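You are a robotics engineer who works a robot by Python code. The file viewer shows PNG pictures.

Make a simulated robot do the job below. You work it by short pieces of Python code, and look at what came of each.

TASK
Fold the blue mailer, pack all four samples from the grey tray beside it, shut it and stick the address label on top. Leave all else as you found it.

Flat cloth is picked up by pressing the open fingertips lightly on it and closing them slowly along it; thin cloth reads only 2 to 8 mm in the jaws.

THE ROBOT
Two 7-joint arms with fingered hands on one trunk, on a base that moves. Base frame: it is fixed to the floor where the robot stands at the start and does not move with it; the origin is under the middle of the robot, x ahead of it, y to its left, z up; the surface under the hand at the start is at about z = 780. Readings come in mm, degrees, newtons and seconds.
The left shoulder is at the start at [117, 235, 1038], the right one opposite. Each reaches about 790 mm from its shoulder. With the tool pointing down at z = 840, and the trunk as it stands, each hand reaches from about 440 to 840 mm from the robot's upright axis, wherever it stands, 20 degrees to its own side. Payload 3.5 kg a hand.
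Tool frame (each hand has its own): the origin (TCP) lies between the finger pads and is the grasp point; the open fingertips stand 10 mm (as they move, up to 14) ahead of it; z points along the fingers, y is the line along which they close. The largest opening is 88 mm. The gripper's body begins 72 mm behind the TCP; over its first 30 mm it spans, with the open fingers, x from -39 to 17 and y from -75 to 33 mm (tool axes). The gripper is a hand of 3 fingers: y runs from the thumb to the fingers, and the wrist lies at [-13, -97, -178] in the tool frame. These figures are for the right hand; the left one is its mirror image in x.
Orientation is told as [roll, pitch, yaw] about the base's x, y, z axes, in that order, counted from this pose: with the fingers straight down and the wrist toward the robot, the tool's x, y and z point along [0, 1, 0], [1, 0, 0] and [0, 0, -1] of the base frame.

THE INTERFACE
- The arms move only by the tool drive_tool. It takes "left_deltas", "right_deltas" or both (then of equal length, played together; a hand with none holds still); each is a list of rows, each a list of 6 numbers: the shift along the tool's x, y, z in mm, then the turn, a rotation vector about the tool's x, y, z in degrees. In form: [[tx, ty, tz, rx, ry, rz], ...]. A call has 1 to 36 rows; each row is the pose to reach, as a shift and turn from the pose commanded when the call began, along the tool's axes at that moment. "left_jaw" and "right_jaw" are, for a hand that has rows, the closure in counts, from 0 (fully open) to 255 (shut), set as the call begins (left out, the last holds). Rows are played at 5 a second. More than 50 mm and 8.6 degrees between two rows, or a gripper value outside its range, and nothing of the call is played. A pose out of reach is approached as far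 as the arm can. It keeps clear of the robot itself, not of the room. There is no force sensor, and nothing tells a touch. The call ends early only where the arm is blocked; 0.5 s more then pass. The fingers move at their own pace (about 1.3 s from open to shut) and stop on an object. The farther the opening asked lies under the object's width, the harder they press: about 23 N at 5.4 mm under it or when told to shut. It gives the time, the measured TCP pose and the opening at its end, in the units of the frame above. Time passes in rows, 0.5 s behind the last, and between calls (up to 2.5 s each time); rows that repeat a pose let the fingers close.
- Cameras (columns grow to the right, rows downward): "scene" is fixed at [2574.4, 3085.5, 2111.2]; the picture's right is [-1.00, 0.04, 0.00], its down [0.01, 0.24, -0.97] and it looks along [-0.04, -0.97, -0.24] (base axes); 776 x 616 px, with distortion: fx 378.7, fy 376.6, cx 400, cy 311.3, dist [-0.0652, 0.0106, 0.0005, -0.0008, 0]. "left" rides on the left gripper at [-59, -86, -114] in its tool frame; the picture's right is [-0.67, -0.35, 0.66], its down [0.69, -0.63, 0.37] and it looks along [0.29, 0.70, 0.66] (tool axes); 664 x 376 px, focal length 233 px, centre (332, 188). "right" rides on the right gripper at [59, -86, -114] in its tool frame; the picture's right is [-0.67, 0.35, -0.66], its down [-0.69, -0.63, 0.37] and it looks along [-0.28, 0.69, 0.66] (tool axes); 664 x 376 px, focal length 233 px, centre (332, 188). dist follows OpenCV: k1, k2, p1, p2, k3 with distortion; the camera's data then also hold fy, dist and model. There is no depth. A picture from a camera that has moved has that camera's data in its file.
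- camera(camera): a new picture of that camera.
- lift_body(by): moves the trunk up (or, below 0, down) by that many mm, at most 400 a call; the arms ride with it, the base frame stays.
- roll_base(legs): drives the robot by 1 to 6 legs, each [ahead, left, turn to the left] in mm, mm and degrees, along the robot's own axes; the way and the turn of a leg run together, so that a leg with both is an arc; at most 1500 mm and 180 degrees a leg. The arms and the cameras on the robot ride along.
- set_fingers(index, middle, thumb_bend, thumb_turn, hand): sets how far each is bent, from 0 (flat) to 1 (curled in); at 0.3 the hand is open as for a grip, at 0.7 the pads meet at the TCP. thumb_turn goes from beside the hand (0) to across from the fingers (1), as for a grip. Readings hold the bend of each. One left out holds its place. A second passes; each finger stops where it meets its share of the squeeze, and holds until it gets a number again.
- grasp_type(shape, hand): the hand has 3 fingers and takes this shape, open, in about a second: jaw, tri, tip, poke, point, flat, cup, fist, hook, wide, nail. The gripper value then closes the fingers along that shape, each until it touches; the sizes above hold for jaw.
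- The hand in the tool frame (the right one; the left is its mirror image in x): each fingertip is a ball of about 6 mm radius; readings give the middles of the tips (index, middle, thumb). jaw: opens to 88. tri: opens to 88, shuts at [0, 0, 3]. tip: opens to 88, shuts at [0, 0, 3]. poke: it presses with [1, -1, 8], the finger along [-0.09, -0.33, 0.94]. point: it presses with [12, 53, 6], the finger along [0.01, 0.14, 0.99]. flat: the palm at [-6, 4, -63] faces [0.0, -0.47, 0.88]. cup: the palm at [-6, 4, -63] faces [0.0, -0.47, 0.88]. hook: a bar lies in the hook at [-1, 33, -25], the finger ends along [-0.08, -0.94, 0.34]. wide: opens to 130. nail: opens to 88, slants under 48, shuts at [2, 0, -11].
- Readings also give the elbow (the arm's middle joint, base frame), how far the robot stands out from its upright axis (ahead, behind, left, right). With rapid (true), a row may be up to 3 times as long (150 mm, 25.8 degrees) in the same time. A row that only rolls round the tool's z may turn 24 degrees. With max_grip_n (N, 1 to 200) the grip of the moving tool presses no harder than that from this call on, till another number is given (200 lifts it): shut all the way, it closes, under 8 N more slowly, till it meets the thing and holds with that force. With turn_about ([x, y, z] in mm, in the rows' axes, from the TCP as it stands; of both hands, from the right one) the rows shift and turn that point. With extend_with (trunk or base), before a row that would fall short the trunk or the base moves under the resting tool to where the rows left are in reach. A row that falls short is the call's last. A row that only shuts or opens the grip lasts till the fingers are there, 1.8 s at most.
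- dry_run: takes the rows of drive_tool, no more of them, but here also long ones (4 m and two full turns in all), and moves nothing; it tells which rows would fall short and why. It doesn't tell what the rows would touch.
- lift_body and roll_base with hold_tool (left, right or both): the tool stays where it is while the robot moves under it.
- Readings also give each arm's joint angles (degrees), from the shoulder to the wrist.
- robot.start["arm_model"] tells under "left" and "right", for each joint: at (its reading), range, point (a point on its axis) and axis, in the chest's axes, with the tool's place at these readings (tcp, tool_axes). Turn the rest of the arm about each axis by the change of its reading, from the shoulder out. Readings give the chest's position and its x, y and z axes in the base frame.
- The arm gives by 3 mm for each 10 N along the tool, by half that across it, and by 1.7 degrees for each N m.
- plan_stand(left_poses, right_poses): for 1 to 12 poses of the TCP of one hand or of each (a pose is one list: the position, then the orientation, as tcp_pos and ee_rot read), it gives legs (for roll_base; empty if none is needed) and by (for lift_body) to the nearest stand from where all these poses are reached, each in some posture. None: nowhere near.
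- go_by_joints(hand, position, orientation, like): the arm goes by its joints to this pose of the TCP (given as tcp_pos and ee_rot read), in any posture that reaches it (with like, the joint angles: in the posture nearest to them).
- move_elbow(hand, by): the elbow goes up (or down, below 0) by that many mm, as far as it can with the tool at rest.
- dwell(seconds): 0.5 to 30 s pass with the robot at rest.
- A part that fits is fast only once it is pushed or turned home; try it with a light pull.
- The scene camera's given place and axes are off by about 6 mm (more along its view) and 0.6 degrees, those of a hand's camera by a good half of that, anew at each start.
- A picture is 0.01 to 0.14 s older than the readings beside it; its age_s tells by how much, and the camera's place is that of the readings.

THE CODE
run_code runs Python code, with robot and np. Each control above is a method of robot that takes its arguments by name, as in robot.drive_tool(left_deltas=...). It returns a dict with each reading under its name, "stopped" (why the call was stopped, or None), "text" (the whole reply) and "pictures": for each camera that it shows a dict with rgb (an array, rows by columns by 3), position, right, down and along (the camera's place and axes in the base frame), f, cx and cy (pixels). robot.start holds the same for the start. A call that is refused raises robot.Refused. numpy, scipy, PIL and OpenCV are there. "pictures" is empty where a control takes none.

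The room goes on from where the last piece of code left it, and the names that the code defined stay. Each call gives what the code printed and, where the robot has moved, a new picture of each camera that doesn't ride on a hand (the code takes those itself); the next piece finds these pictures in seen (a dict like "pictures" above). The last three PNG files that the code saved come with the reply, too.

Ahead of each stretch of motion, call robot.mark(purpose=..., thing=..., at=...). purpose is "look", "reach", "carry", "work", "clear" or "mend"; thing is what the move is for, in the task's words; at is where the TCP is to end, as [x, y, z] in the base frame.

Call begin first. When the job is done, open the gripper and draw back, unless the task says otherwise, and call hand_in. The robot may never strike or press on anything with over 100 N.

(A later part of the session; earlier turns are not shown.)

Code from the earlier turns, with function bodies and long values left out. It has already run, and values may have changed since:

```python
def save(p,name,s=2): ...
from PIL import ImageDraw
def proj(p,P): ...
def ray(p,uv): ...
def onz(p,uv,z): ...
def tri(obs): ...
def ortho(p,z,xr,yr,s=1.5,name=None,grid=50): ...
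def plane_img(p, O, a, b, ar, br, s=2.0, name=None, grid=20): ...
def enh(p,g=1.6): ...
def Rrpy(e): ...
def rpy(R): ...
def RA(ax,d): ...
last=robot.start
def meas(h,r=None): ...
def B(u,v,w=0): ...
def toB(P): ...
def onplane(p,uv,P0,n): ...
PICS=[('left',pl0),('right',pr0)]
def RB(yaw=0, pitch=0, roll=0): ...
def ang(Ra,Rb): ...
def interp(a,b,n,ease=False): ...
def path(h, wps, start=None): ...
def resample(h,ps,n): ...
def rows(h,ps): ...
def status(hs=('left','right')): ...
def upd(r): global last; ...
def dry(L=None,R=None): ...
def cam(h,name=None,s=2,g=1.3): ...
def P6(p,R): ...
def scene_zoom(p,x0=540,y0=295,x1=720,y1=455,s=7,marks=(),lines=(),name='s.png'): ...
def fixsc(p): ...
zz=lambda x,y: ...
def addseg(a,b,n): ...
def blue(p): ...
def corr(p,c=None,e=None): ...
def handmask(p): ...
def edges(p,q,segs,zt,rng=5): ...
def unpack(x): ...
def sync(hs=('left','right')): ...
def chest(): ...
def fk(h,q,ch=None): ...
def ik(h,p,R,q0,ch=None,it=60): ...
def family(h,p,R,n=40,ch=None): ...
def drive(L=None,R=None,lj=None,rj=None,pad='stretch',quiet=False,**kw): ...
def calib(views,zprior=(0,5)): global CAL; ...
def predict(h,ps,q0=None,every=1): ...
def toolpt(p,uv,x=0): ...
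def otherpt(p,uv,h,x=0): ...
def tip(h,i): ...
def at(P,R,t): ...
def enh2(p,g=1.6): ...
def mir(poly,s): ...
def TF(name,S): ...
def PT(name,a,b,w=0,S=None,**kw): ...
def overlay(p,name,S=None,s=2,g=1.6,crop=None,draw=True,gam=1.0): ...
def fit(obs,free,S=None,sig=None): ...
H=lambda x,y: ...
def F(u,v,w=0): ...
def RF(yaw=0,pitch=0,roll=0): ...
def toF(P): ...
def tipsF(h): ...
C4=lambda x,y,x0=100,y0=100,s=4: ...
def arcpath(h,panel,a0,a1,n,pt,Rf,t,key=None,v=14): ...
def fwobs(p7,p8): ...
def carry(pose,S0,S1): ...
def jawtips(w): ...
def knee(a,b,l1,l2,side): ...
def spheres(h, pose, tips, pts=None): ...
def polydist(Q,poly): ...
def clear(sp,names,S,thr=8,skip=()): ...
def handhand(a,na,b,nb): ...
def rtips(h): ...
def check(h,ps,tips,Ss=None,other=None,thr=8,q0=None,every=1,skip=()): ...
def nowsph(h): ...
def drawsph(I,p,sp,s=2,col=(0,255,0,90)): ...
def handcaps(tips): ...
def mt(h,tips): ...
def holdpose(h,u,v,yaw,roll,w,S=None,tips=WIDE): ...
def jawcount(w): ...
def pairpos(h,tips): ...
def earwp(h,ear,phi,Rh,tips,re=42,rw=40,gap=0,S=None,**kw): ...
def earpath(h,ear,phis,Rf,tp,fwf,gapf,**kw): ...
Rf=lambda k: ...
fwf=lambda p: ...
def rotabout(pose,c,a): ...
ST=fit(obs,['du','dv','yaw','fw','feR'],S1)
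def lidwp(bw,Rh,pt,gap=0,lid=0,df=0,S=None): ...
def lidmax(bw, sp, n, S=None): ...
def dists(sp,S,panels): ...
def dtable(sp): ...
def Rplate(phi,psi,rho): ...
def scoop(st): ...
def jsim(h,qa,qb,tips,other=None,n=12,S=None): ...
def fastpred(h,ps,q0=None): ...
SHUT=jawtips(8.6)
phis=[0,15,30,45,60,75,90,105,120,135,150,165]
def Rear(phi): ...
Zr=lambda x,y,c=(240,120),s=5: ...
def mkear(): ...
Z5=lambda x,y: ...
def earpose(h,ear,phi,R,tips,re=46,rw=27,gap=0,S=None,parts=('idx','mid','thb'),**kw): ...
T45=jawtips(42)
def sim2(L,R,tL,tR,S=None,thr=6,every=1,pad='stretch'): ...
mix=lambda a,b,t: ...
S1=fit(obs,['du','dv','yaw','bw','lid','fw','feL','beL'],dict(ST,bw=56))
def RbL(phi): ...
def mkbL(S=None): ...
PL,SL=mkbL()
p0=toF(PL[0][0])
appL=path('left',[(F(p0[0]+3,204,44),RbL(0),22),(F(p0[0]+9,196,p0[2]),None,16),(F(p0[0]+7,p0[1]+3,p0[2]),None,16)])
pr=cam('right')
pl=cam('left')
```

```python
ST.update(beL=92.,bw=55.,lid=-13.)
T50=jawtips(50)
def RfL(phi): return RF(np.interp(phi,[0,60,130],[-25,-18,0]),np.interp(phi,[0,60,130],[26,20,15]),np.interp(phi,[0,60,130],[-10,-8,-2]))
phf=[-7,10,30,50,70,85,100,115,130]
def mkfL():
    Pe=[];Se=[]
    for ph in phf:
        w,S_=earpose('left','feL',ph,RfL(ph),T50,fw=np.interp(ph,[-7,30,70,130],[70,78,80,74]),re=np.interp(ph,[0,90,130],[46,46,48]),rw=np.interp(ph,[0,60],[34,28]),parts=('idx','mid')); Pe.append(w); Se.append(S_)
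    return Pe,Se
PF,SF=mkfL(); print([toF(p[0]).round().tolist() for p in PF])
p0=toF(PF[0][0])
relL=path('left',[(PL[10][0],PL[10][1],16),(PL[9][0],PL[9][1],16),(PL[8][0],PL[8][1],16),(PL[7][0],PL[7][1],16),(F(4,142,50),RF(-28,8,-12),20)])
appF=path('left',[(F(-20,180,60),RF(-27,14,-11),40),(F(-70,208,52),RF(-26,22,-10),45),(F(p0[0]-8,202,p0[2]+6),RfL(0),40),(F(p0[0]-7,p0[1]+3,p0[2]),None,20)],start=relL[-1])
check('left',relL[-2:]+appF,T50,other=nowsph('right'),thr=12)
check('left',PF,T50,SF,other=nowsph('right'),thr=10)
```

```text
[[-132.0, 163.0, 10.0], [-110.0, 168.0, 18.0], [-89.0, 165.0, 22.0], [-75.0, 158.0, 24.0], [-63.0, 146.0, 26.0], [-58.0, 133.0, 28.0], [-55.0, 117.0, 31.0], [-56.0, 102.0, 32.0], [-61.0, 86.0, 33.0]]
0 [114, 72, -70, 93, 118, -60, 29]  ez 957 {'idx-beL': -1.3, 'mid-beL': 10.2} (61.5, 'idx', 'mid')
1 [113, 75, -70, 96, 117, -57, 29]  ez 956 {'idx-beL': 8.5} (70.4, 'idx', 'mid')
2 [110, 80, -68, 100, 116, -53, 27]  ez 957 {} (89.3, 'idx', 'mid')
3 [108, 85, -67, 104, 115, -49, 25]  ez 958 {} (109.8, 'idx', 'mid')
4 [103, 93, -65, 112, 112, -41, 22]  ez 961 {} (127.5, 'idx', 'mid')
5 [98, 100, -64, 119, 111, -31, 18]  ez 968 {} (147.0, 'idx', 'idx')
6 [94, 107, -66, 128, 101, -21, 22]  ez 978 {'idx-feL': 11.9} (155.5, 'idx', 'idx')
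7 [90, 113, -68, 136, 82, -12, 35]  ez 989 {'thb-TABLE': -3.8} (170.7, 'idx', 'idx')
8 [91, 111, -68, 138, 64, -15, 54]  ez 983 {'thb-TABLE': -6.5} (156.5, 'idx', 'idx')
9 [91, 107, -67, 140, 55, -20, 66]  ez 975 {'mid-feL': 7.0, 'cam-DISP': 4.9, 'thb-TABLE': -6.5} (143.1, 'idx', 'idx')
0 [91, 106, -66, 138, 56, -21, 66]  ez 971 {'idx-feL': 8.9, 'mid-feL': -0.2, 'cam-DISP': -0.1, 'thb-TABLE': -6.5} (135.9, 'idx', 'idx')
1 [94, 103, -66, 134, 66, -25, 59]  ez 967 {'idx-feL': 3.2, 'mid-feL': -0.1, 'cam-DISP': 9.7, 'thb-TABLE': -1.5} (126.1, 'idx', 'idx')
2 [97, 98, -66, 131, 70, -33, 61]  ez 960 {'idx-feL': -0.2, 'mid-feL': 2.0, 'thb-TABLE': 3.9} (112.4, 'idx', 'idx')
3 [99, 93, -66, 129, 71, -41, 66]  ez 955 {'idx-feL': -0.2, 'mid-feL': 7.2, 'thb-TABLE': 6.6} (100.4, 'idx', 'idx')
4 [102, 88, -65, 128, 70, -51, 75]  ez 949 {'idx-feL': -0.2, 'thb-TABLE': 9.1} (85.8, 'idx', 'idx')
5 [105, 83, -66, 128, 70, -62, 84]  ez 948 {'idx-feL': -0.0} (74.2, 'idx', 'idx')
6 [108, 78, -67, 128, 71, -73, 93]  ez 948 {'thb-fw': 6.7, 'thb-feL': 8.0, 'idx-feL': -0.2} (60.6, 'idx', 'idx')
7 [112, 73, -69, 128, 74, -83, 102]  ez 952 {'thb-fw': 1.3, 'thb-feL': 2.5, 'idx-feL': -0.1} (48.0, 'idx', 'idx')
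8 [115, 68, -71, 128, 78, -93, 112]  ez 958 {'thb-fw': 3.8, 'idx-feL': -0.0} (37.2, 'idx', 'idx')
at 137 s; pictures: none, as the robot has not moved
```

```python
def RfL(phi): return RF(np.interp(phi,[0,60,120,165],[-62,-72,-88,-98]),np.interp(phi,[0,60,165],[12,10,10]),np.interp(phi,[0,40,90,165],[20,14,4,0]))
phf=[-7,10,27,44,60,75,90,105,120,135,150,163]
def mkfL():
    Pe=[];Se=[]
    for ph in phf:
        w,S_=earpose('left','feL',ph,RfL(ph),SHUT,fw=np.interp(ph,[-7,30,60,100,135,165],[70,78,78,72,62,56]),re=46,rw=np.interp(ph,[0,60],[34,26])); Pe.append(w); Se.append(S_)
    return Pe,Se
PF,SF=mkfL(); print([toF(p[0]).round().tolist() for p in PF])
p0=toF(PF[0][0])
relL=path('left',[(PL[10][0],PL[10][1],16),(PL[9][0],PL[9][1],16),(PL[8][0],PL[8][1],16),(PL[7][0],PL[7][1],16),(F(4,142,50),RF(-30,8,-10),20)])
appF=path('left',[(F(-25,180,58),RF(-42,10,0),40),(F(-75,200,48),RF(-55,12,12),45),(F(p0[0]-8,194,p0[2]+4),RfL(0),40),(F(p0[0]-7,p0[1]+3,p0[2]),None,20)],start=relL[-1])
check('left',relL[-2:]+appF,SHUT,other=nowsph('right'),thr=14)
check('left',PF,SHUT,SF,other=nowsph('right'),thr=10)
```

```text
[[-111.0, 154.0, 22.0], [-99.0, 162.0, 26.0], [-82.0, 167.0, 29.0], [-65.0, 166.0, 30.0], [-50.0, 162.0, 32.0], [-40.0, 154.0, 35.0], [-31.0, 142.0, 39.0], [-28.0, 127.0, 43.0], [-31.0, 110.0, 46.0], [-40.0, 92.0, 45.0], [-49.0, 80.0, 42.0], [-59.0, 73.0, 38.0]]
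0 [114, 72, -70, 93, 118, -60, 28]  ez 957 {'idx-beL': 7.9} (68.4, 'idx', 'mid')
1 [113, 74, -70, 96, 117, -58, 28]  ez 957 {} (77.6, 'idx', 'mid')
2 [111, 78, -67, 99, 118, -58, 19]  ez 957 {} (95.2, 'idx', 'mid')
3 [109, 83, -65, 102, 121, -58, 10]  ez 958 {} (114.0, 'idx', 'mid')
4 [106, 86, -64, 107, 120, -56, 5]  ez 958 {} (122.0, 'idx', 'idx')
5 [104, 90, -62, 111, 120, -53, -1]  ez 960 {} (130.9, 'idx', 'idx')
6 [101, 94, -61, 115, 121, -49, -8]  ez 962 {} (142.2, 'idx', 'idx')
7 [98, 99, -60, 122, 117, -44, -11]  ez 966 {'idx-feL': 3.0, 'mid-feL': 12.1} (148.8, 'mid', 'idx')
8 [95, 103, -61, 128, 112, -38, -15]  ez 972 {'mid-feL': 10.8} (156.4, 'mid', 'idx')
9 [97, 100, -61, 130, 106, -39, -6]  ez 967 {'mid-feL': 5.5, 'idx-DISP': 12.0, 'palm-DISP': 10.1} (141.3, 'mid', 'idx')
10 [98, 97, -61, 131, 100, -41, 2]  ez 962 {'mid-feL': 6.1, 'idx-DISP': 11.0, 'palm-DISP': 7.4, 'thb-TABLE': 12.3} (127.0, 'mid', 'idx')
0 [101, 96, -64, 130, 99, -41, 2]  ez 963 {'mid-feL': -0.1} (120.0, 'mid', 'idx')
1 [101, 94, -64, 125, 109, -42, -8]  ez 962 {'mid-feL': -0.2} (118.6, 'mid', 'idx')
2 [102, 91, -64, 117, 121, -47, -19]  ez 957 {'mid-feL': -0.7} (113.3, 'mid', 'idx')
3 [103, 87, -64, 110, 130, -53, -25]  ez 950 {'idx-feL': 6.2, 'mid-feL': -2.4} (105.1, 'mid', 'idx')
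4 [104, 82, -64, 102, 137, -60, -28]  ez 944 {'idx-feL': 2.5, 'mid-feL': -2.5} (95.2, 'mid', 'idx')
5 [106, 77, -64, 94, 144, -68, -31]  ez 940 {'idx-feL': 0.9, 'mid-feL': -0.9} (85.4, 'mid', 'idx')
6 [108, 72, -64, 87, 150, -75, -33]  ez 937 {'idx-feL': -0.1, 'mid-feL': 1.7} (73.1, 'mid', 'idx')
7 [109, 68, -64, 83, 153, -80, -34]  ez 937 {'idx-feL': -0.2, 'mid-feL': 6.2} (59.9, 'mid', 'idx')
8 [110, 65, -64, 82, 155, -83, -34]  ez 937 {'idx-feL': -0.0} (46.0, 'mid', 'idx')
9 [111, 63, -65, 82, 156, -84, -34]  ez 936 {'idx-feL': -0.1, 'mid-feL': 9.6} (33.8, 'mid', 'idx')
10 [111, 62, -65, 83, 158, -86, -34]  ez 934 {'idx-feL': -0.1, 'mid-feL': 9.8} (29.3, 'mid', 'palm')
11 [111, 61, -65, 83, 159, -88, -35]  ez 932 {'idx-feL': -0.2} (31.5, 'mid', 'palm')
at 137 s; pictures: none, as the robot has not moved
```

```python
def RfL(phi): return RF(np.interp(phi,[0,60,120,165],[-78,-78,-80,-84]),np.interp(phi,[0,60,165],[16,12,2]),np.interp(phi,[0,40,90,165],[14,12,6,0]))
def mkfL():
    Pe=[];Se=[]
    for ph in phf:
        w,S_=earpose('left','feL',ph,RfL(ph),SHUT,fw=np.interp(ph,[-7,30,60,100,135,165],[70,78,78,72,62,56]),re=np.interp(ph,[0,60],[50,46]),rw=np.interp(ph,[0,70],[40,26])); Pe.append(w); Se.append(S_)
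    return Pe,Se
PF,SF=mkfL(); print([toF(p[0]).round().tolist() for p in PF])
p0=toF(PF[0][0])
appF=path('left',[(F(-22,184,62),RF(-48,10,-2),40),(F(-72,210,54),RF(-66,13,8),45),(F(p0[0]-7,202,p0[2]+8),RfL(0),40),(F(p0[0]-5,p0[1]+4,p0[2]),None,20)],start=relL[-1])
check('left',relL[-2:]+appF,SHUT,other=nowsph('right'),thr=14)
check('left',PF,SHUT,SF,other=nowsph('right'),thr=10)
```

```text
[[-109.0, 159.0, 28.0], [-95.0, 165.0, 32.0], [-80.0, 168.0, 34.0], [-65.0, 168.0, 34.0], [-50.0, 162.0, 33.0], [-39.0, 154.0, 35.0], [-32.0, 143.0, 39.0], [-28.0, 129.0, 43.0], [-30.0, 111.0, 46.0], [-40.0, 92.0, 46.0], [-50.0, 80.0, 43.0], [-60.0, 72.0, 38.0]]
0 [114, 72, -70, 93, 118, -60, 28]  ez 957 {'idx-beL': 7.9} (68.4, 'idx', 'mid')
1 [113, 74, -70, 96, 117, -58, 28]  ez 957 {} (77.6, 'idx', 'mid')
2 [111, 77, -67, 96, 121, -59, 18]  ez 955 {} (90.9, 'idx', 'mid')
3 [109, 79, -65, 96, 127, -61, 8]  ez 953 {} (104.1, 'idx', 'mid')
4 [107, 80, -62, 96, 132, -64, -1]  ez 951 {} (118.4, 'idx', 'mid')
5 [104, 84, -60, 99, 135, -63, -10]  ez 949 {} (129.0, 'idx', 'idx')
6 [100, 87, -57, 102, 139, -62, -19]  ez 947 {} (140.3, 'idx', 'idx')
7 [96, 91, -54, 104, 143, -62, -28]  ez 947 {} (154.0, 'idx', 'idx')
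8 [91, 94, -52, 109, 147, -58, -38]  ez 948 {} (157.3, 'mid', 'idx')
9 [85, 98, -49, 113, 153, -56, -49]  ez 950 {} (164.7, 'mid', 'idx')
10 [87, 95, -50, 115, 148, -53, -46]  ez 945 {'mid-feL': 6.2} (148.2, 'mid', 'idx')
11 [89, 93, -51, 117, 143, -51, -41]  ez 941 {'mid-feL': 4.6} (132.4, 'mid', 'idx')
0 [88, 91, -50, 116, 141, -52, -39]  ez 934 {'mid-feL': -0.0} (126.1, 'mid', 'idx')
1 [89, 89, -50, 112, 142, -56, -39]  ez 931 {'mid-feL': -0.2} (122.5, 'mid', 'idx')
2 [92, 86, -51, 107, 142, -60, -37]  ez 928 {'mid-feL': -0.1} (116.0, 'mid', 'idx')
3 [94, 83, -53, 103, 142, -64, -36]  ez 924 {'idx-feL': 10.0, 'mid-feL': -0.6} (107.7, 'mid', 'idx')
4 [97, 79, -54, 98, 143, -68, -34]  ez 922 {'idx-feL': 5.2, 'mid-feL': -1.5} (96.6, 'mid', 'idx')
5 [100, 75, -56, 93, 143, -72, -31]  ez 923 {'idx-feL': 1.7, 'mid-feL': -0.8} (85.6, 'mid', 'idx')
6 [104, 71, -58, 90, 144, -76, -29]  ez 926 {'idx-feL': -0.1, 'mid-feL': 1.9} (73.5, 'mid', 'idx')
7 [106, 68, -59, 88, 144, -78, -26]  ez 930 {'idx-feL': -0.1, 'mid-feL': 7.9} (60.6, 'mid', 'idx')
8 [109, 66, -61, 88, 144, -79, -23]  ez 935 {'idx-feL': -0.0} (45.9, 'mid', 'idx')
9 [111, 65, -62, 89, 143, -80, -20]  ez 938 {'idx-feL': -0.1} (31.1, 'mid', 'idx')
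10 [112, 63, -63, 90, 143, -81, -18]  ez 940 {'idx-feL': -0.1} (25.4, 'mid', 'idx')
11 [112, 63, -64, 92, 143, -81, -16]  ez 941 {'thb-feL': 8.1, 'idx-feL': -0.1} (26.2, 'mid', 'palm')
at 137 s; pictures: none, as the robot has not moved
```

```python
robot.mark(purpose='reach',thing='blue mailer: front left ear',at=[float(x) for x in PF[0][0]])
r=drive(L=relL+appF,lj=238)
pr=cam('right'); pl=cam('left')
overlay(pr,'r.png',g=1.3); overlay(pl,'l.png',g=1.5)
print(tipsF('left'),tipsF('right'),last['left_fingertips'])
```

```text
{"left joints allow a turn about the tool's z of": [60.0, -30.0]}
t 140.7
left B [-140.6   85.7   29. ] err(B) [-2.4 -0.4  0.5] aerr [ 0.1 -0.1  0.1] w 8.9 tips [[-142.4, 74.6, 28.7], [-129.1, 76.7, 31.3], [-141.7, 95.2, 23.6]] q [93.0, 95.0, -54.0, 118.0, 144.0, -50.0, -41.0] elb [303.0, 505.0, 944.0]
[[-117.8, 151.7, 28.7], [-104.6, 153.9, 31.3], [-117.3, 172.3, 23.6]] [[-0.2, 45.0, 7.3], [13.2, 42.4, 7.5], [-7.5, -55.5, 6.2]] [[-4.6, 10.0, 2.1], [9.0, 11.3, 3.1], [0.2, -10.7, 2.7]]
at 141 s; pictures: scene, r.png, l.png
```

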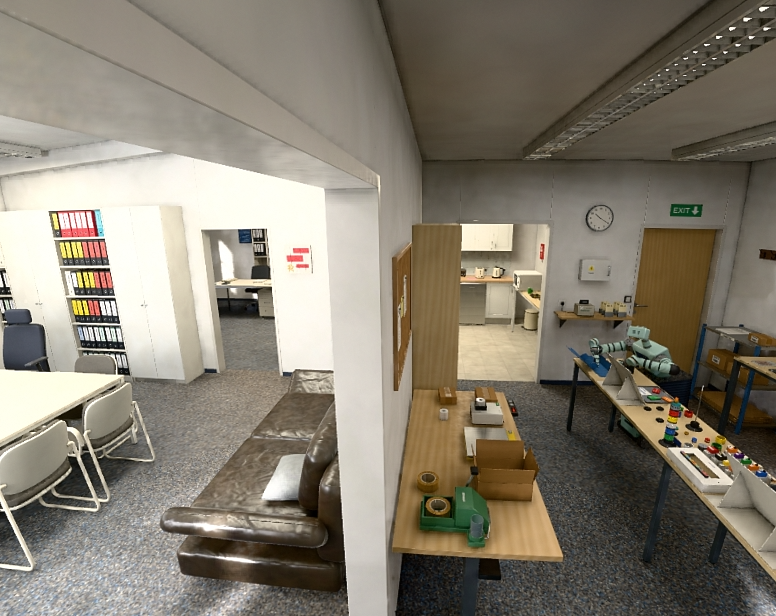

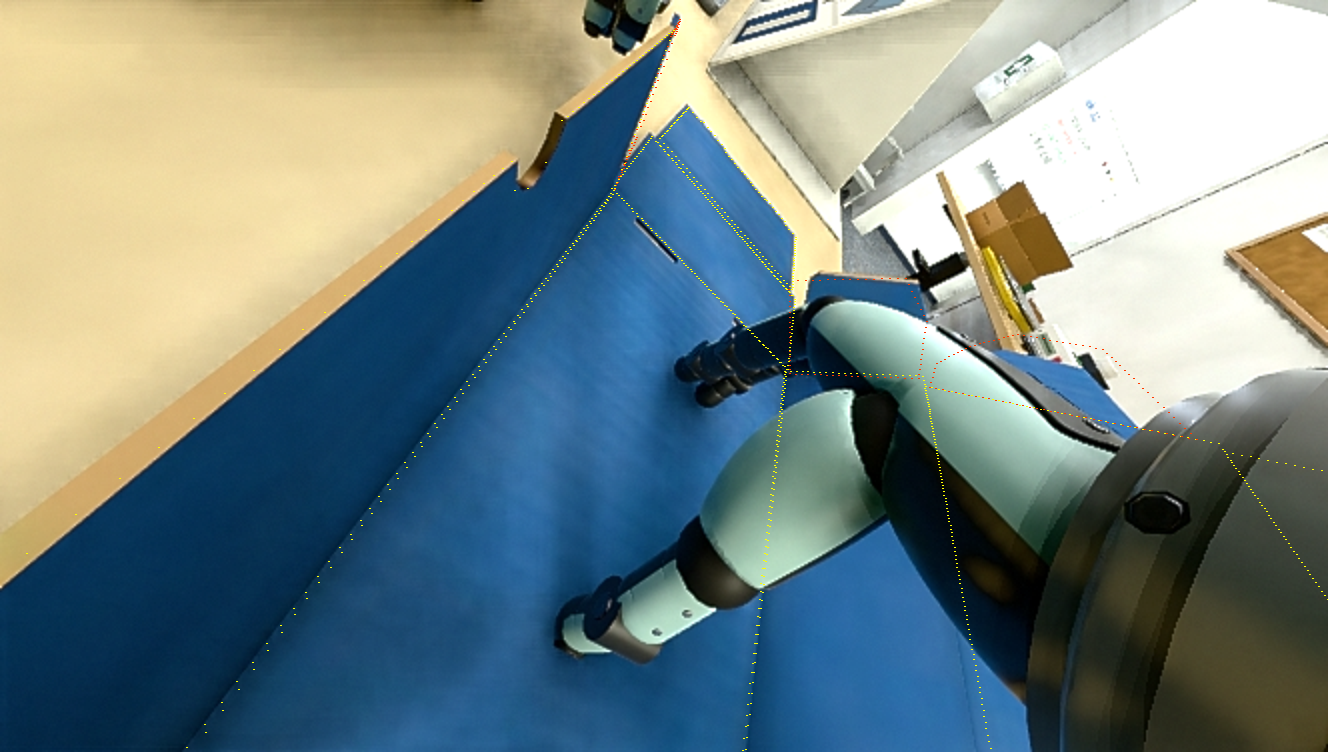

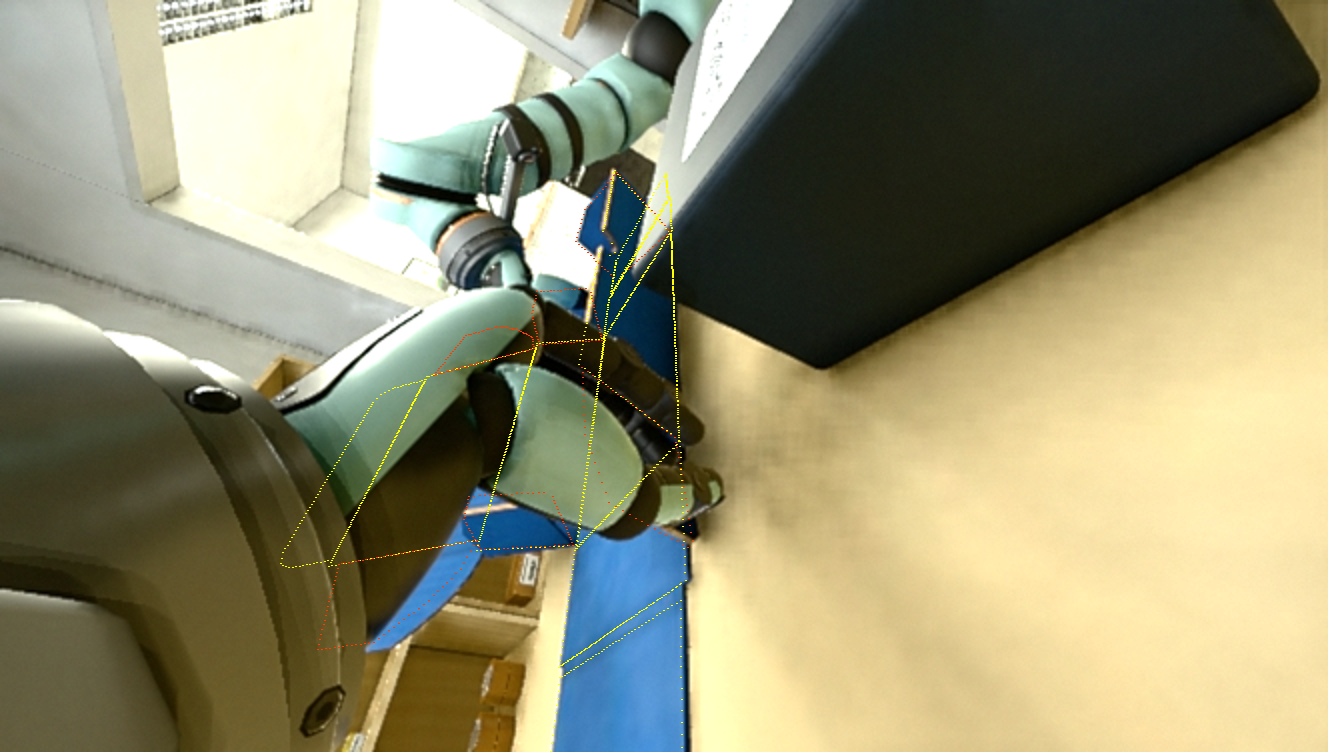

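```python
robot.mark(purpose='work',thing='blue mailer: fold the front left ear in',at=[float(x) for x in PF[-1][0]])
r=drive(L=path('left',[(p,R,16) for p,R in PF[:9]]))
pr=cam('right'); pl=cam('left')
overlay(pr,'r.png',S=SF[8],g=1.3); overlay(pl,'l.png',S=SF[8],g=1.5)
print(tipsF('left'),tipsF('right'))
```

```text
{"left joints allow a turn about the tool's z of": [40.0, -180.0]}
t 143.7
left B [-54.   33.8  46.6] err(B) [1.2 0.5 0.2] aerr [ 0.1  0.  -0. ] w 7.0 tips [[-56.9, 22.4, 43.8], [-42.1, 25.2, 44.4], [-55.4, 44.1, 42.8]] q [113.0, 68.0, -64.0, 88.0, 146.0, -78.0, -24.0] elb [420.0, 409.0, 944.0]
[[-31.8, 100.4, 43.8], [-17.1, 103.3, 44.4], [-30.5, 122.0, 42.8]] [[-0.7, 44.6, 7.1], [12.7, 42.6, 7.3], [-7.8, -55.9, 6.3]]
at 144 s; pictures: scene, r.png, l.png
```

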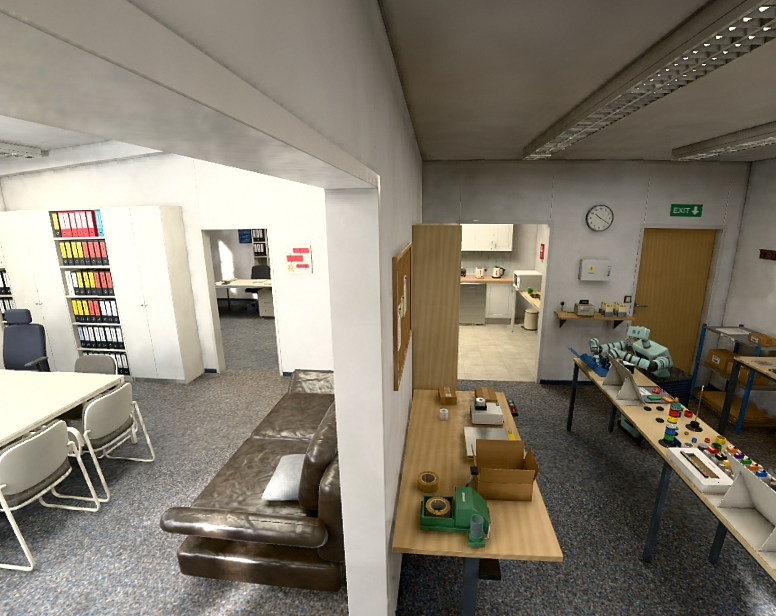

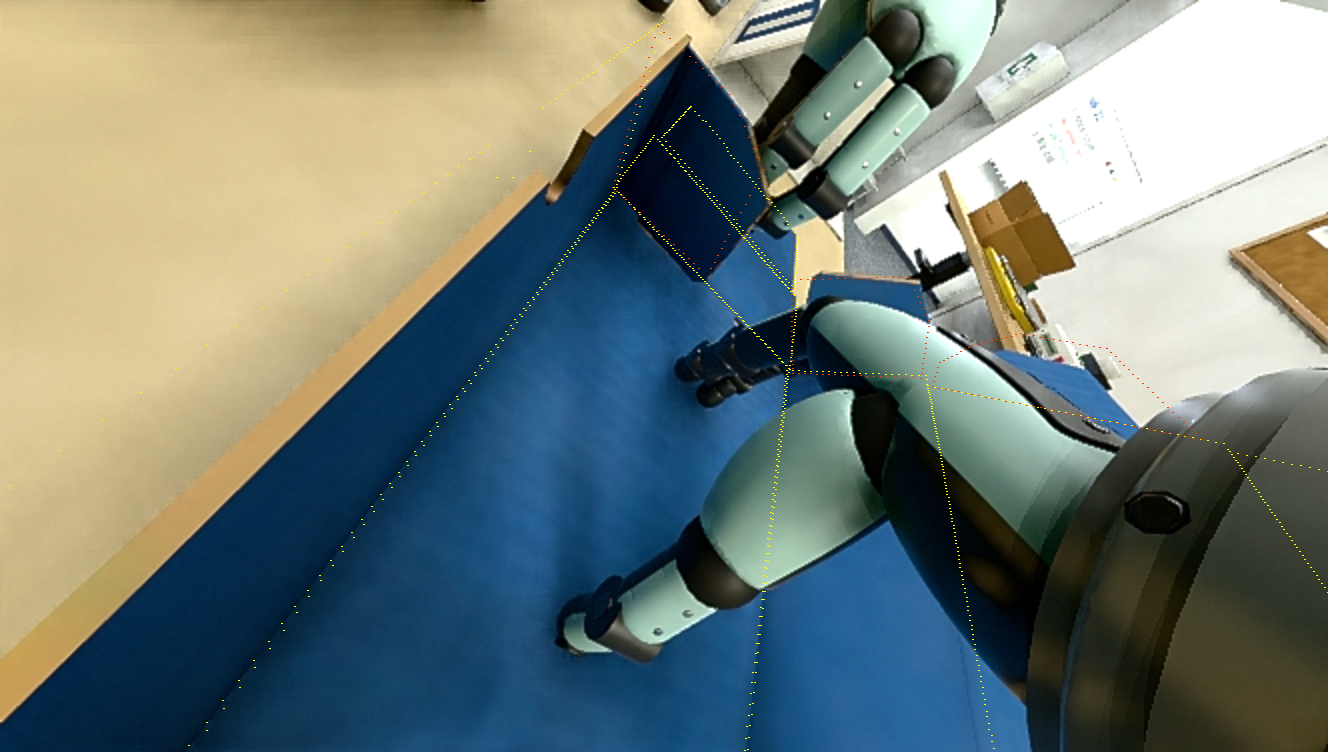

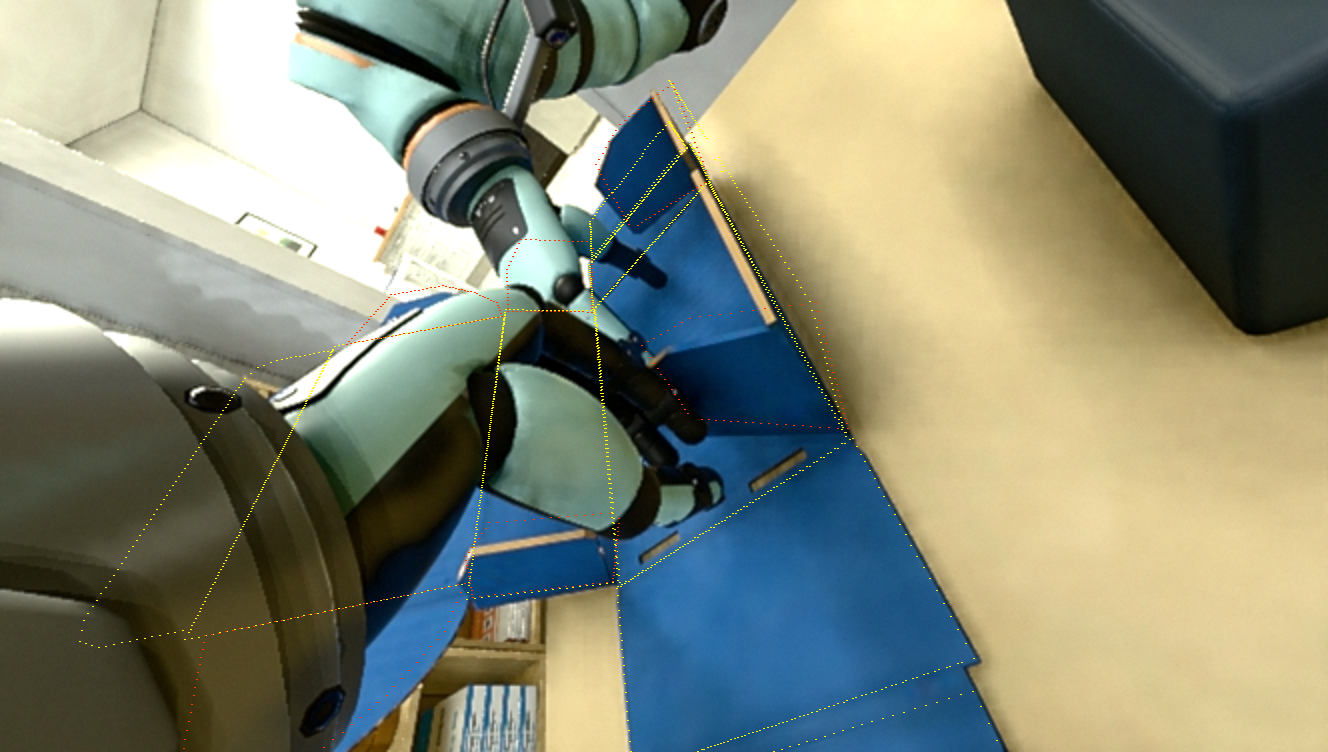

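```python
r=drive(L=path('left',[(p,R,12) for p,R in PF[9:]]))
pr=cam('right'); pl=cam('left')
overlay(pr,'r.png',S=SF[-1],g=1.5); overlay(pl,'l.png',S=SF[-1],g=1.5)
print(tipsF('left'),tipsF('right'))
```

```text
{"left joints allow a turn about the tool's z of": [30.0, -170.0]}
t 147.7
left B [-84.2  -5.9  37.1] err(B) [ 0.7 -0.5 -1.2] aerr [-0.  -0.2 -0.3] w 7.5 tips [[-88.3, -18.2, 33.8], [-73.2, -15.1, 33.6], [-85.0, 4.7, 34.0]] q [115.0, 64.0, -67.0, 93.0, 145.0, -80.0, -17.0] elb [432.0, 397.0, 945.0]
[[-62.8, 59.4, 33.8], [-47.8, 62.6, 33.6], [-59.7, 82.4, 34.0]] [[-1.5, 42.8, 7.5], [11.9, 40.7, 7.8], [-8.3, -56.0, 7.3]]
at 148 s; pictures: scene, r.png, l.png
```

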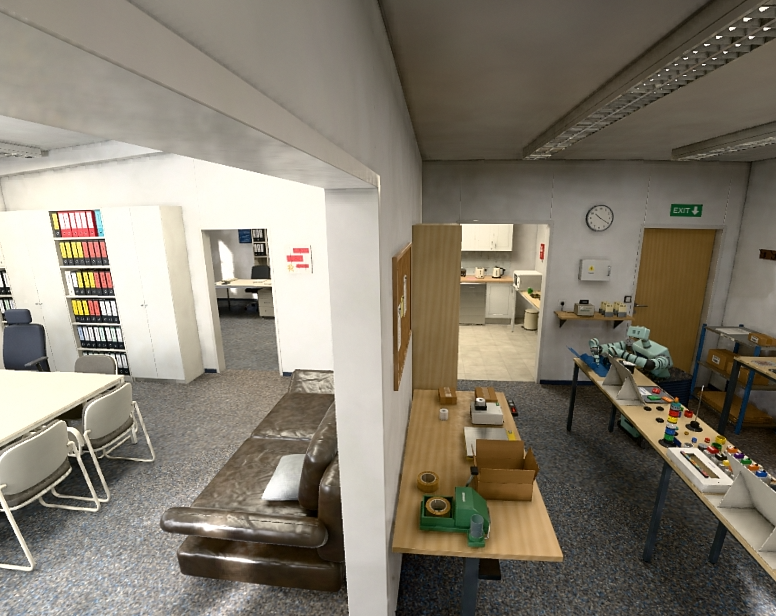

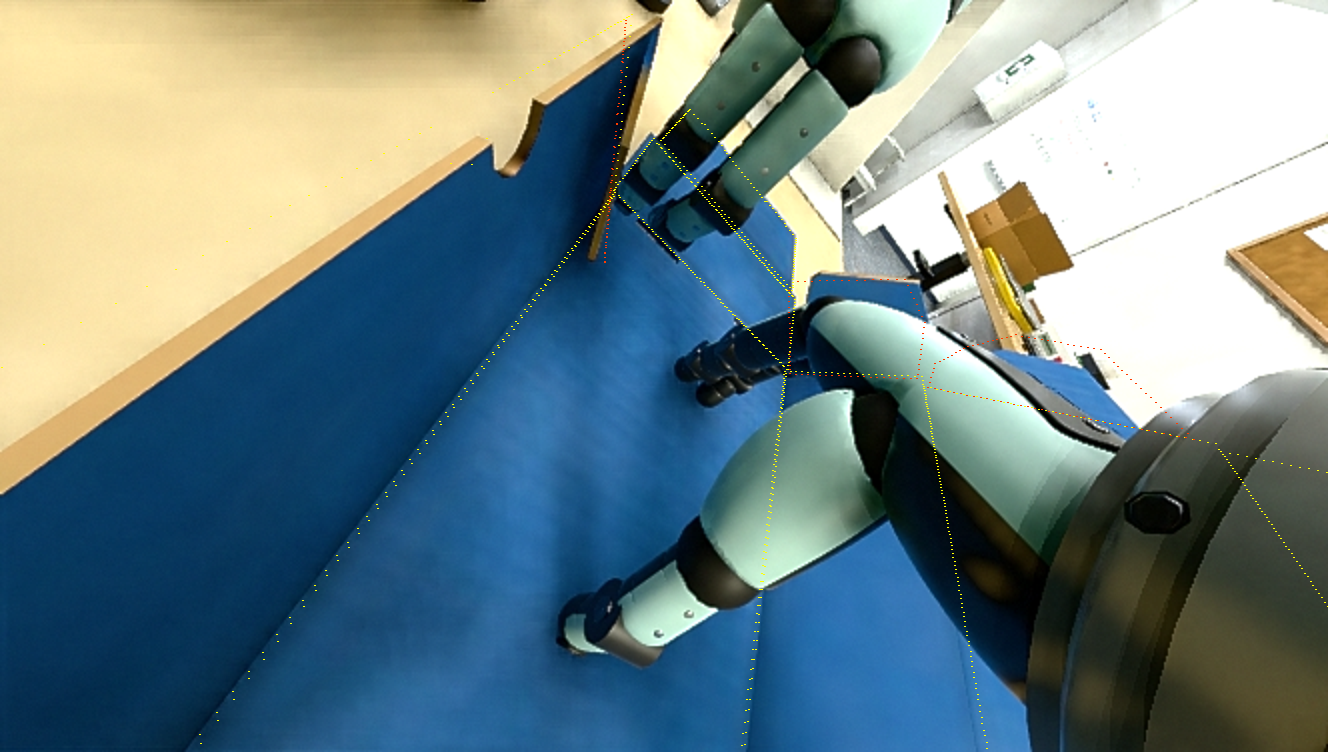

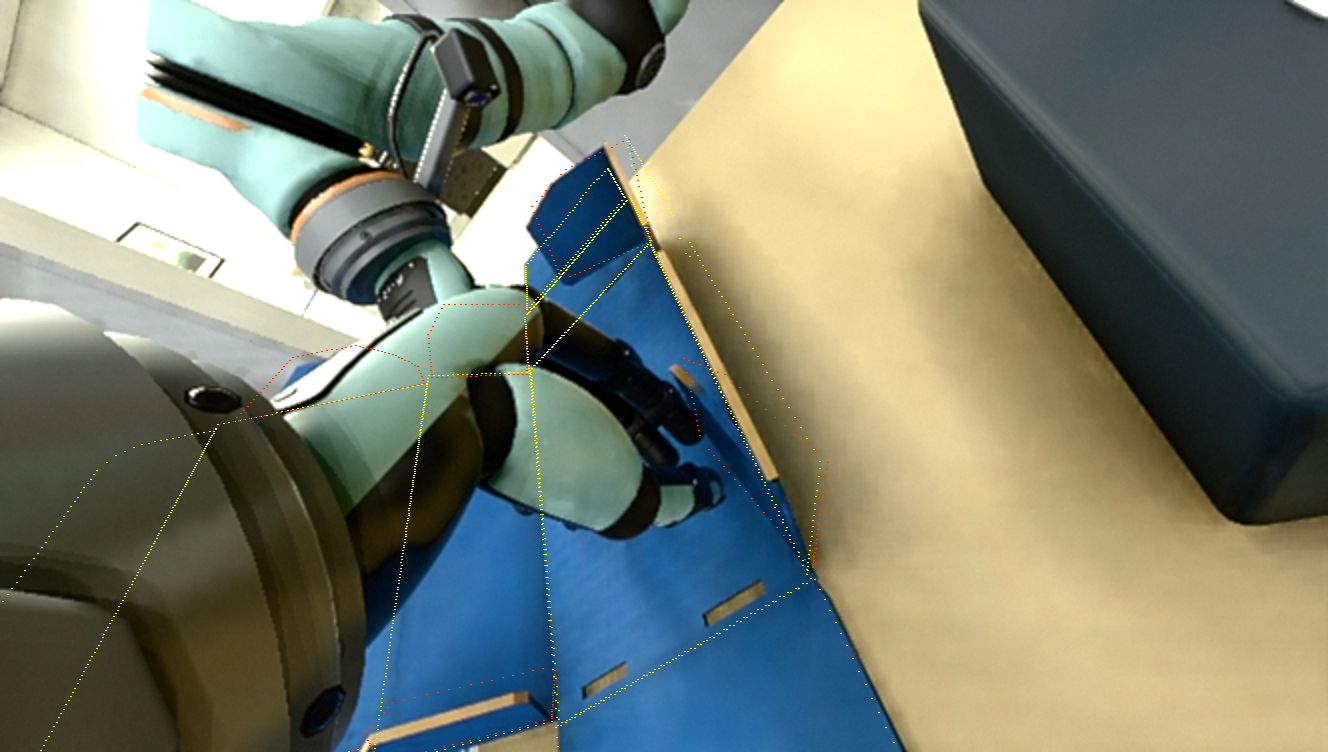

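```python
ST.update(feL=95.,fw=66.,beL=85.,bw=51.,lid=-17.,beR=88.,feR=101.)
Rh14=RF(0,6,-74)
h0=(F(8,100,102),Rh14)
relF=path('left',[(PF[10][0],PF[10][1],14),(PF[9][0],PF[9][1],16),(PF[8][0],PF[8][1],16),(F(-28,130,48),PF[7][1],18),(F(-24,150,66),RF(-68,12,-4),22)])
toH=path('left',[(F(-8,150,100),RF(-35,14,-35),30),(F(6,125,106),RF(-8,8,-66),30),h0],start=relF[-1])
print(len(relF),len(toH))
T82=jawtips(82)
q=check('left',relF+toH,lambda i:mix(SHUT,T82,(i-len(relF))/6 if i>len(relF) else 0),other=nowsph('right'),thr=12,every=2)
family('left',F(0,98,66),Rh14,n=30)
r=dry(L=relF+toH)
```

```text
9 12
0 [114, 64, -66, 91, 145, -79, -19]  ez 944 {'thb-feL': -7.4} (25.9, 'mid', 'idx')
2 [113, 66, -65, 89, 145, -79, -21]  ez 942 {'thb-feL': -6.7} (32.0, 'mid', 'idx')
4 [112, 67, -64, 88, 145, -78, -24]  ez 939 {'thb-feL': 9.4, 'idx-feL': -2.8, 'mid-feL': -6.4} (46.9, 'mid', 'idx')
6 [110, 70, -62, 88, 146, -78, -27]  ez 936 {'idx-feL': -6.1, 'mid-feL': 6.2} (64.3, 'mid', 'mid')
8 [110, 72, -62, 84, 151, -77, -20]  ez 941 {} (92.2, 'mid', 'mid')
10 [110, 73, -64, 82, 156, -74, -10]  ez 941 {} (91.8, 'idx', 'mid')
12 [110, 74, -65, 81, 158, -69, -1]  ez 942 {} (92.7, 'idx', 'mid')
14 [108, 76, -65, 83, 161, -61, 7]  ez 939 {} (94.0, 'idx', 'palm')
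16 [105, 77, -65, 87, 162, -49, 12]  ez 929 {} (93.6, 'idx', 'palm')
18 [101, 78, -64, 92, 162, -36, 17]  ez 920 {} (94.5, 'mid', 'mid')
20 [99, 78, -65, 100, 159, -19, 18]  ez 914 {} (71.5, 'thb', 'palm')
[ 64.  40.  -2. 101. 102. -65.  65.] [374. 375. 711.]
[  83.   -8.   48.  102.   90. -132.   71.] [399. 135. 713.]
[ 66.  53. -16. 101. 107. -48.  60.] [371. 422. 756.]
[ 103.  -18.   77.  102.   86. -157.   70.] [410.  69. 791.]
[ 93.  78. -64. 102. 162. -16.   9.] [372. 465. 895.]
[ 105.   80.  -81.  102. -162.  -15.  -23.] [375. 461. 929.]
[ 105.   80.  -81.  102. -162.  -15.  -23.] [375. 461. 929.]
[ 106.   80.  -81.  102. -161.  -15.  -23.] [375. 461. 930.]
[ -64.  141.   85.   91. -143.  -23.  -33.] [362. 437. 951.]
[ 126.   79. -108.  102. -121.  -23.  -54.] [380. 445. 978.]
[ 150.    1.  145.  101.    8. -133.   -2.] [ 424.   90. 1017.]
[  66.   21.   14.  101. -135.   88. -163.] [381. 293. 677.]
[  65.   24.   12.  101. -133.   86. -162.] [380. 304. 679.]
[  65.   26.   10.  101. -130.   83. -160.] [379. 315. 682.]
[  64.   29.    7.  101. -127.   79. -158.] [378. 328. 686.]
[  67.   56.  -19.  101.  -93.   44. -145.] [370. 431. 769.]
[  68.   57.  -20.  101.  -92.   43. -144.] [370. 434. 773.]
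[  89.   76.  -58.  102.  -36.   17. -170.] [372. 466. 884.]
[-64. 141.  85.  91.  25.  23. 135.] [362. 437. 951.]
[-63. 141.  83.  91.  27.  23. 133.] [363. 436. 954.]
[ 120.   80. -100.  102.   40.   20.  122.] [378. 451. 964.]
[ 121.   80. -102.  102.   42.   20.  120.] [379. 450. 968.]
[-52. 142.  68.  92.  43.  28. 120.] [365. 425. 978.]
[ 126.   79. -108.  102.   48.   23.  114.] [380. 445. 979.]
[148.  -2. 142. 101.  90. 137.  79.] [ 424.   82. 1006.]
every row is in reach
left fingertips at the last pose, as now bent (base frame): [[679.0, 85.0, 888.0], [681.0, 88.0, 874.0], [659.0, 90.0, 882.0]]
at 150 s; pictures: scene
```

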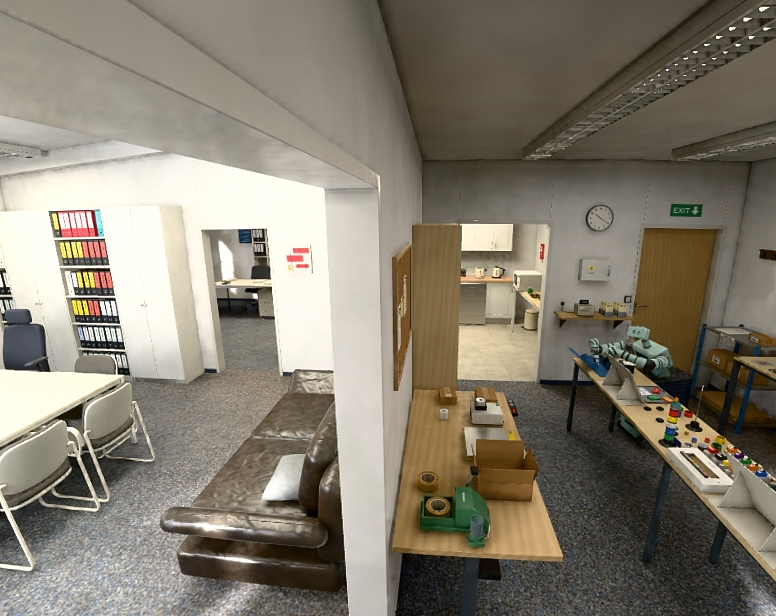

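```python
print(len(PICS))
best=[]
for i,(h,p) in enumerate(PICS):
    q=corr(p); uv,z=proj(q,np.array([[470,440,790.],[560,360,790],[400,480,790]]))
    if (z>0).all() and (uv[:,0]>0).all() and (uv[:,0]<664).all() and (uv[:,1]>0).all() and (uv[:,1]<376).all(): best.append((z.mean().round(),i,h,uv.round().tolist()))
for b in sorted(best)[:12]: print(b)
i=sorted(best)[0][1]; save(enh(PICS[i][1],1.4),'a.png',2)
```

```text
93
(np.float64(561.0), 69, 'right', [[263.0, 50.0], [282.0, 84.0], [247.0, 25.0]])
(np.float64(567.0), 71, 'right', [[264.0, 54.0], [284.0, 88.0], [248.0, 30.0]])
(np.float64(585.0), 67, 'right', [[207.0, 95.0], [231.0, 120.0], [188.0, 76.0]])
(np.float64(607.0), 73, 'right', [[203.0, 69.0], [224.0, 96.0], [186.0, 47.0]])
at 150 s; pictures: a.png
```

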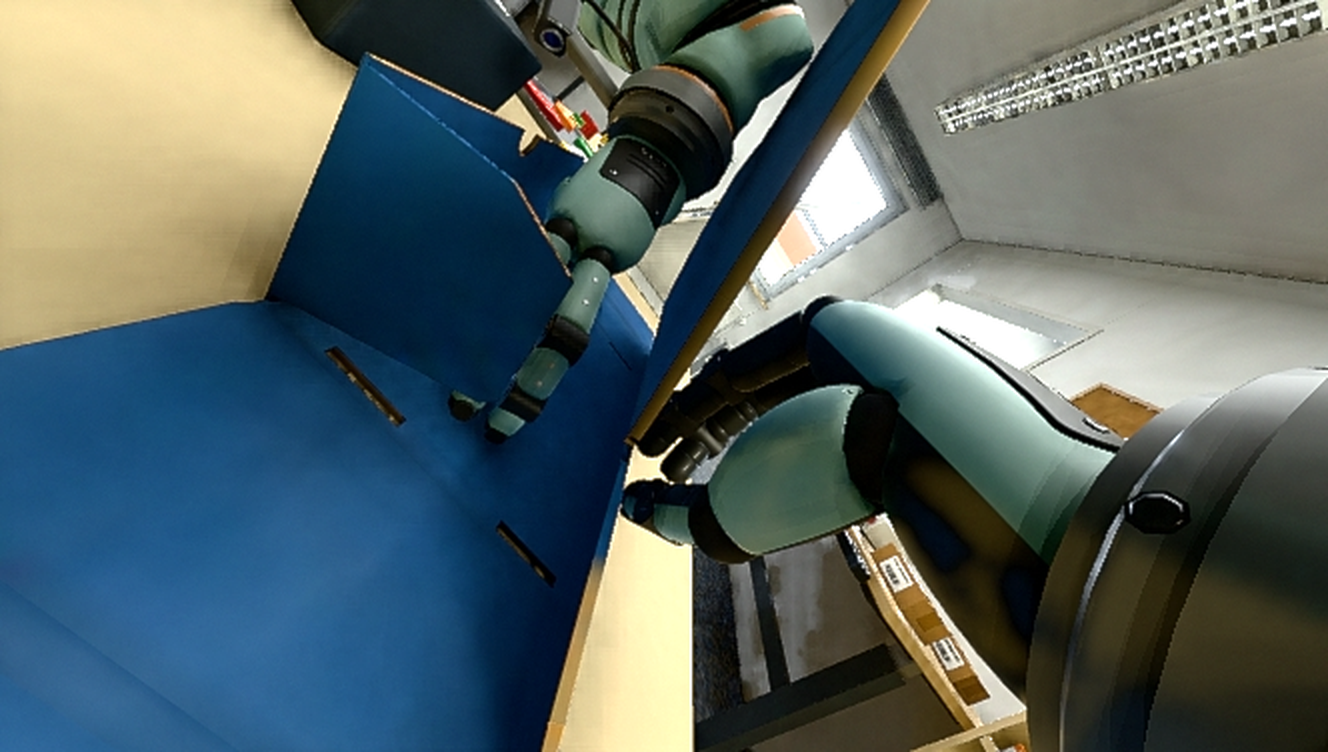

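```python
def zoomgrid(p,crop,s,name,lines=(),g=1.4,gam=1.0):
    I=overlay(p,None,s=s,g=g,crop=crop,draw=False,gam=gam); D=ImageDraw.Draw(I); q=corr(p) if 'hand' in p else p
    for ln,col in lines:
        P=np.array(ln,float)
        for a,b in zip(P[:-1],P[1:]):
            uv,z=proj(q,np.linspace(a,b,20)); uv=(uv-[crop[0]-.5,crop[1]-.5])*s
            if (z>5).all(): D.line([tuple(x) for x in uv],fill=col)
    I.save(name)
ln=lambda z:[(372,465,z),(590,283,z)]
zoomgrid(PICS[73][1],(150,0,310,130),7,'a.png',[(ln(782),(255,0,0)),(ln(838),(0,255,0))])
zoomgrid(PICS[67][1],(130,30,290,160),7,'b.png',[(ln(782),(255,0,0)),(ln(838),(0,255,0))])
```

```text
at 150 s; pictures: a.png, b.png
```

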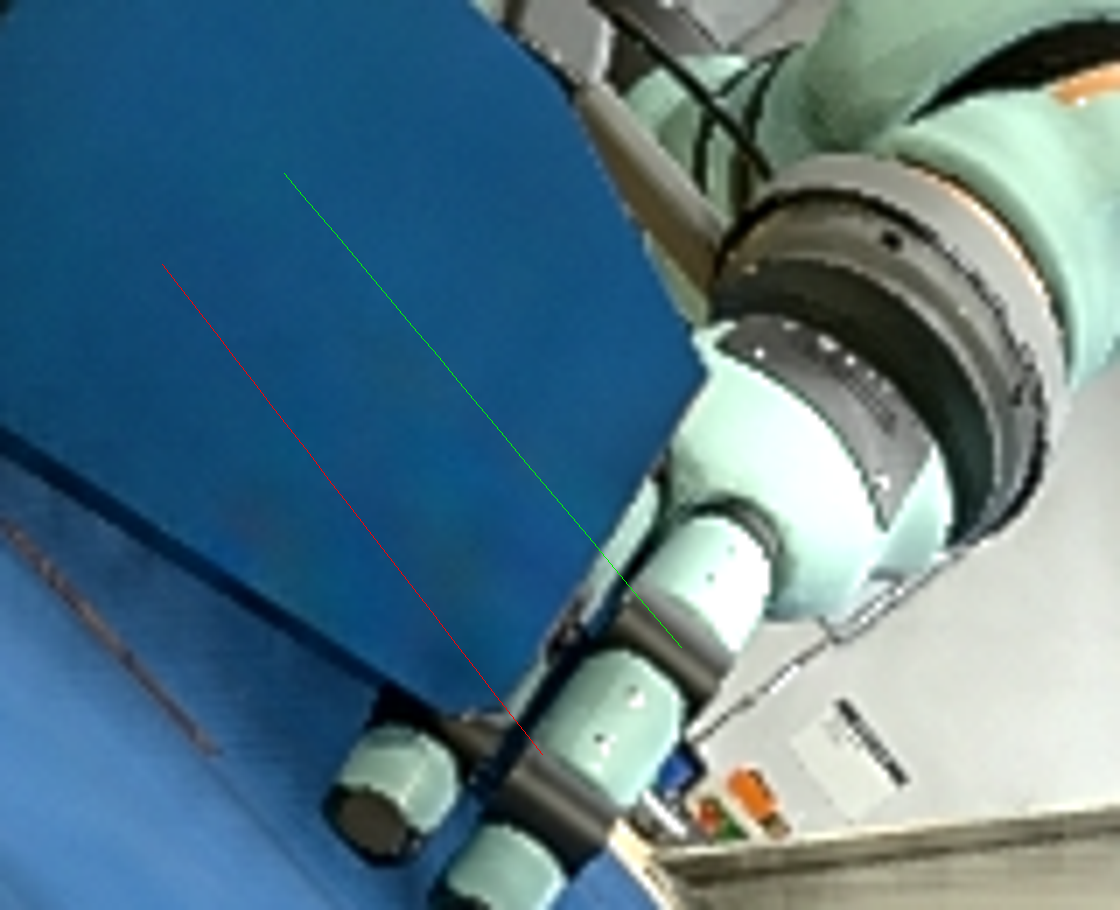

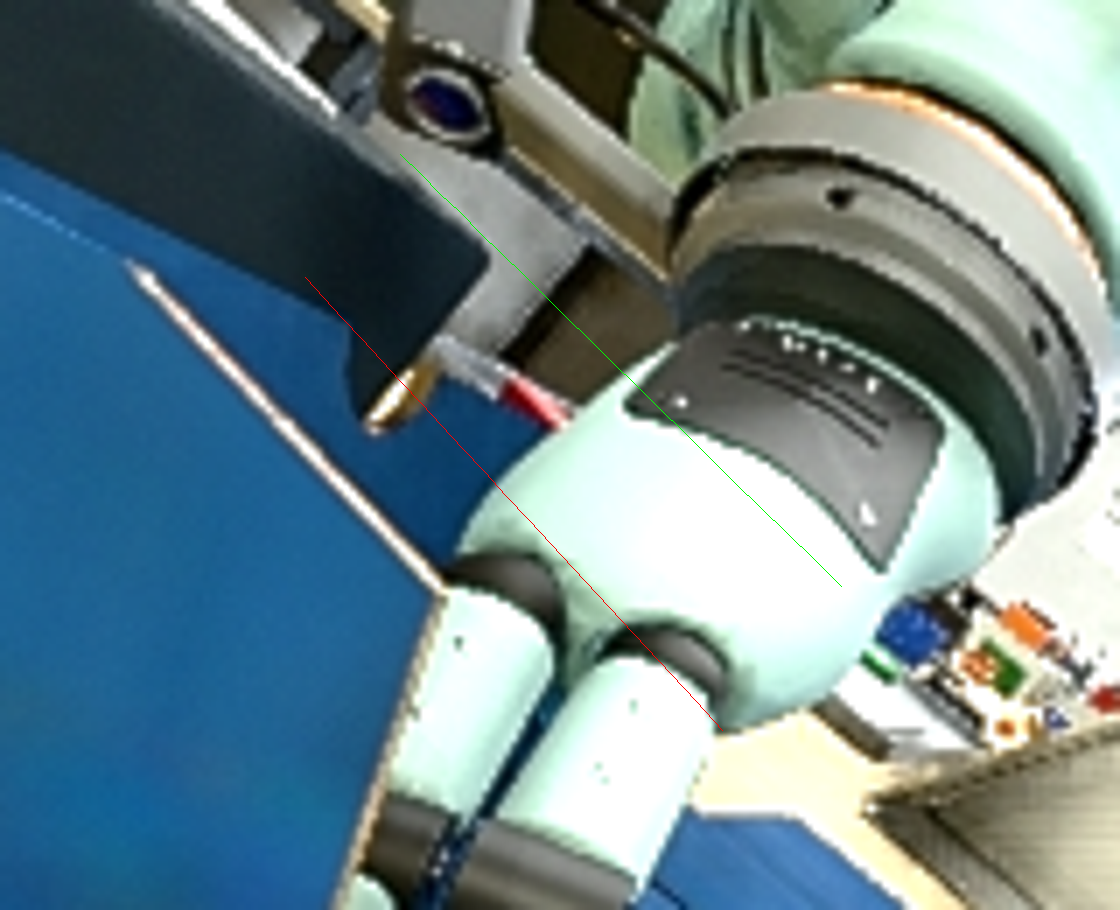

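```python
Rh14=RF(6,6,-72)
h0=(F(8,102,104),Rh14)
toH=path('left',[(F(-8,150,100),RF(-33,13,-33),30),(F(6,125,108),RF(-4,8,-63),30),h0],start=relF[-1])
check('left',toH,T82,other=nowsph('right'),thr=12,every=3)
robot.mark(purpose='reach',thing='blue mailer: hold the left ears down, walls upright',at=[float(x) for x in F(0,98,66)])
r=drive(L=relF,quiet=True)
r=drive(L=toH,lj=int(255*(1-86/130)))
pr=cam('right'); pl=cam('left')
overlay(pr,'r.png',g=1.5); overlay(pl,'l.png',g=1.5)
print(tipsF('left'),tipsF('right'),last['left_fingertips'])
```

```text
0 [110, 73, -63, 84, 153, -75, -15]  ez 942 {} (66.8, 'idx', 'mid')
3 [111, 75, -65, 83, 155, -69, -2]  ez 946 {} (81.3, 'idx', 'mid')
6 [110, 77, -67, 86, 155, -57, 10]  ez 946 {} (93.9, 'idx', 'palm')
9 [106, 80, -68, 94, 155, -37, 19]  ez 939 {} (97.0, 'idx', 'palm')
12 [109, 82, -78, 106, 146, -7, 29]  ez 945 {} (69.2, 'thb', 'palm')
{"left joints allow a turn about the tool's z of": [30.0, -170.0]}
{"left joints allow a turn about the tool's z of": [110.0, -110.0]}
t 155.8
left B [-16.5  23.4 104. ] err(B) [ 0.5 -0.2  0. ] aerr [-0.  -0.2 -0. ] w 89.2 tips [[31.8, 25.2, 113.0], [32.7, 27.4, 98.2], [-66.0, 18.0, 98.9]] q [106.0, 82.0, -74.0, 106.0, 131.0, -8.0, 44.0] elb [365.0, 467.0, 936.0]
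[[56.8, 104.0, 113.0], [57.7, 106.2, 98.2], [-40.9, 95.9, 98.9]] [[-1.6, 42.8, 7.5], [11.9, 40.7, 7.7], [-8.4, -56.0, 7.4]] [[-4.4, 49.0, 1.5], [10.3, 48.5, 4.1], [-0.5, -50.0, 0.6]]
at 156 s; pictures: scene, r.png, l.png
```

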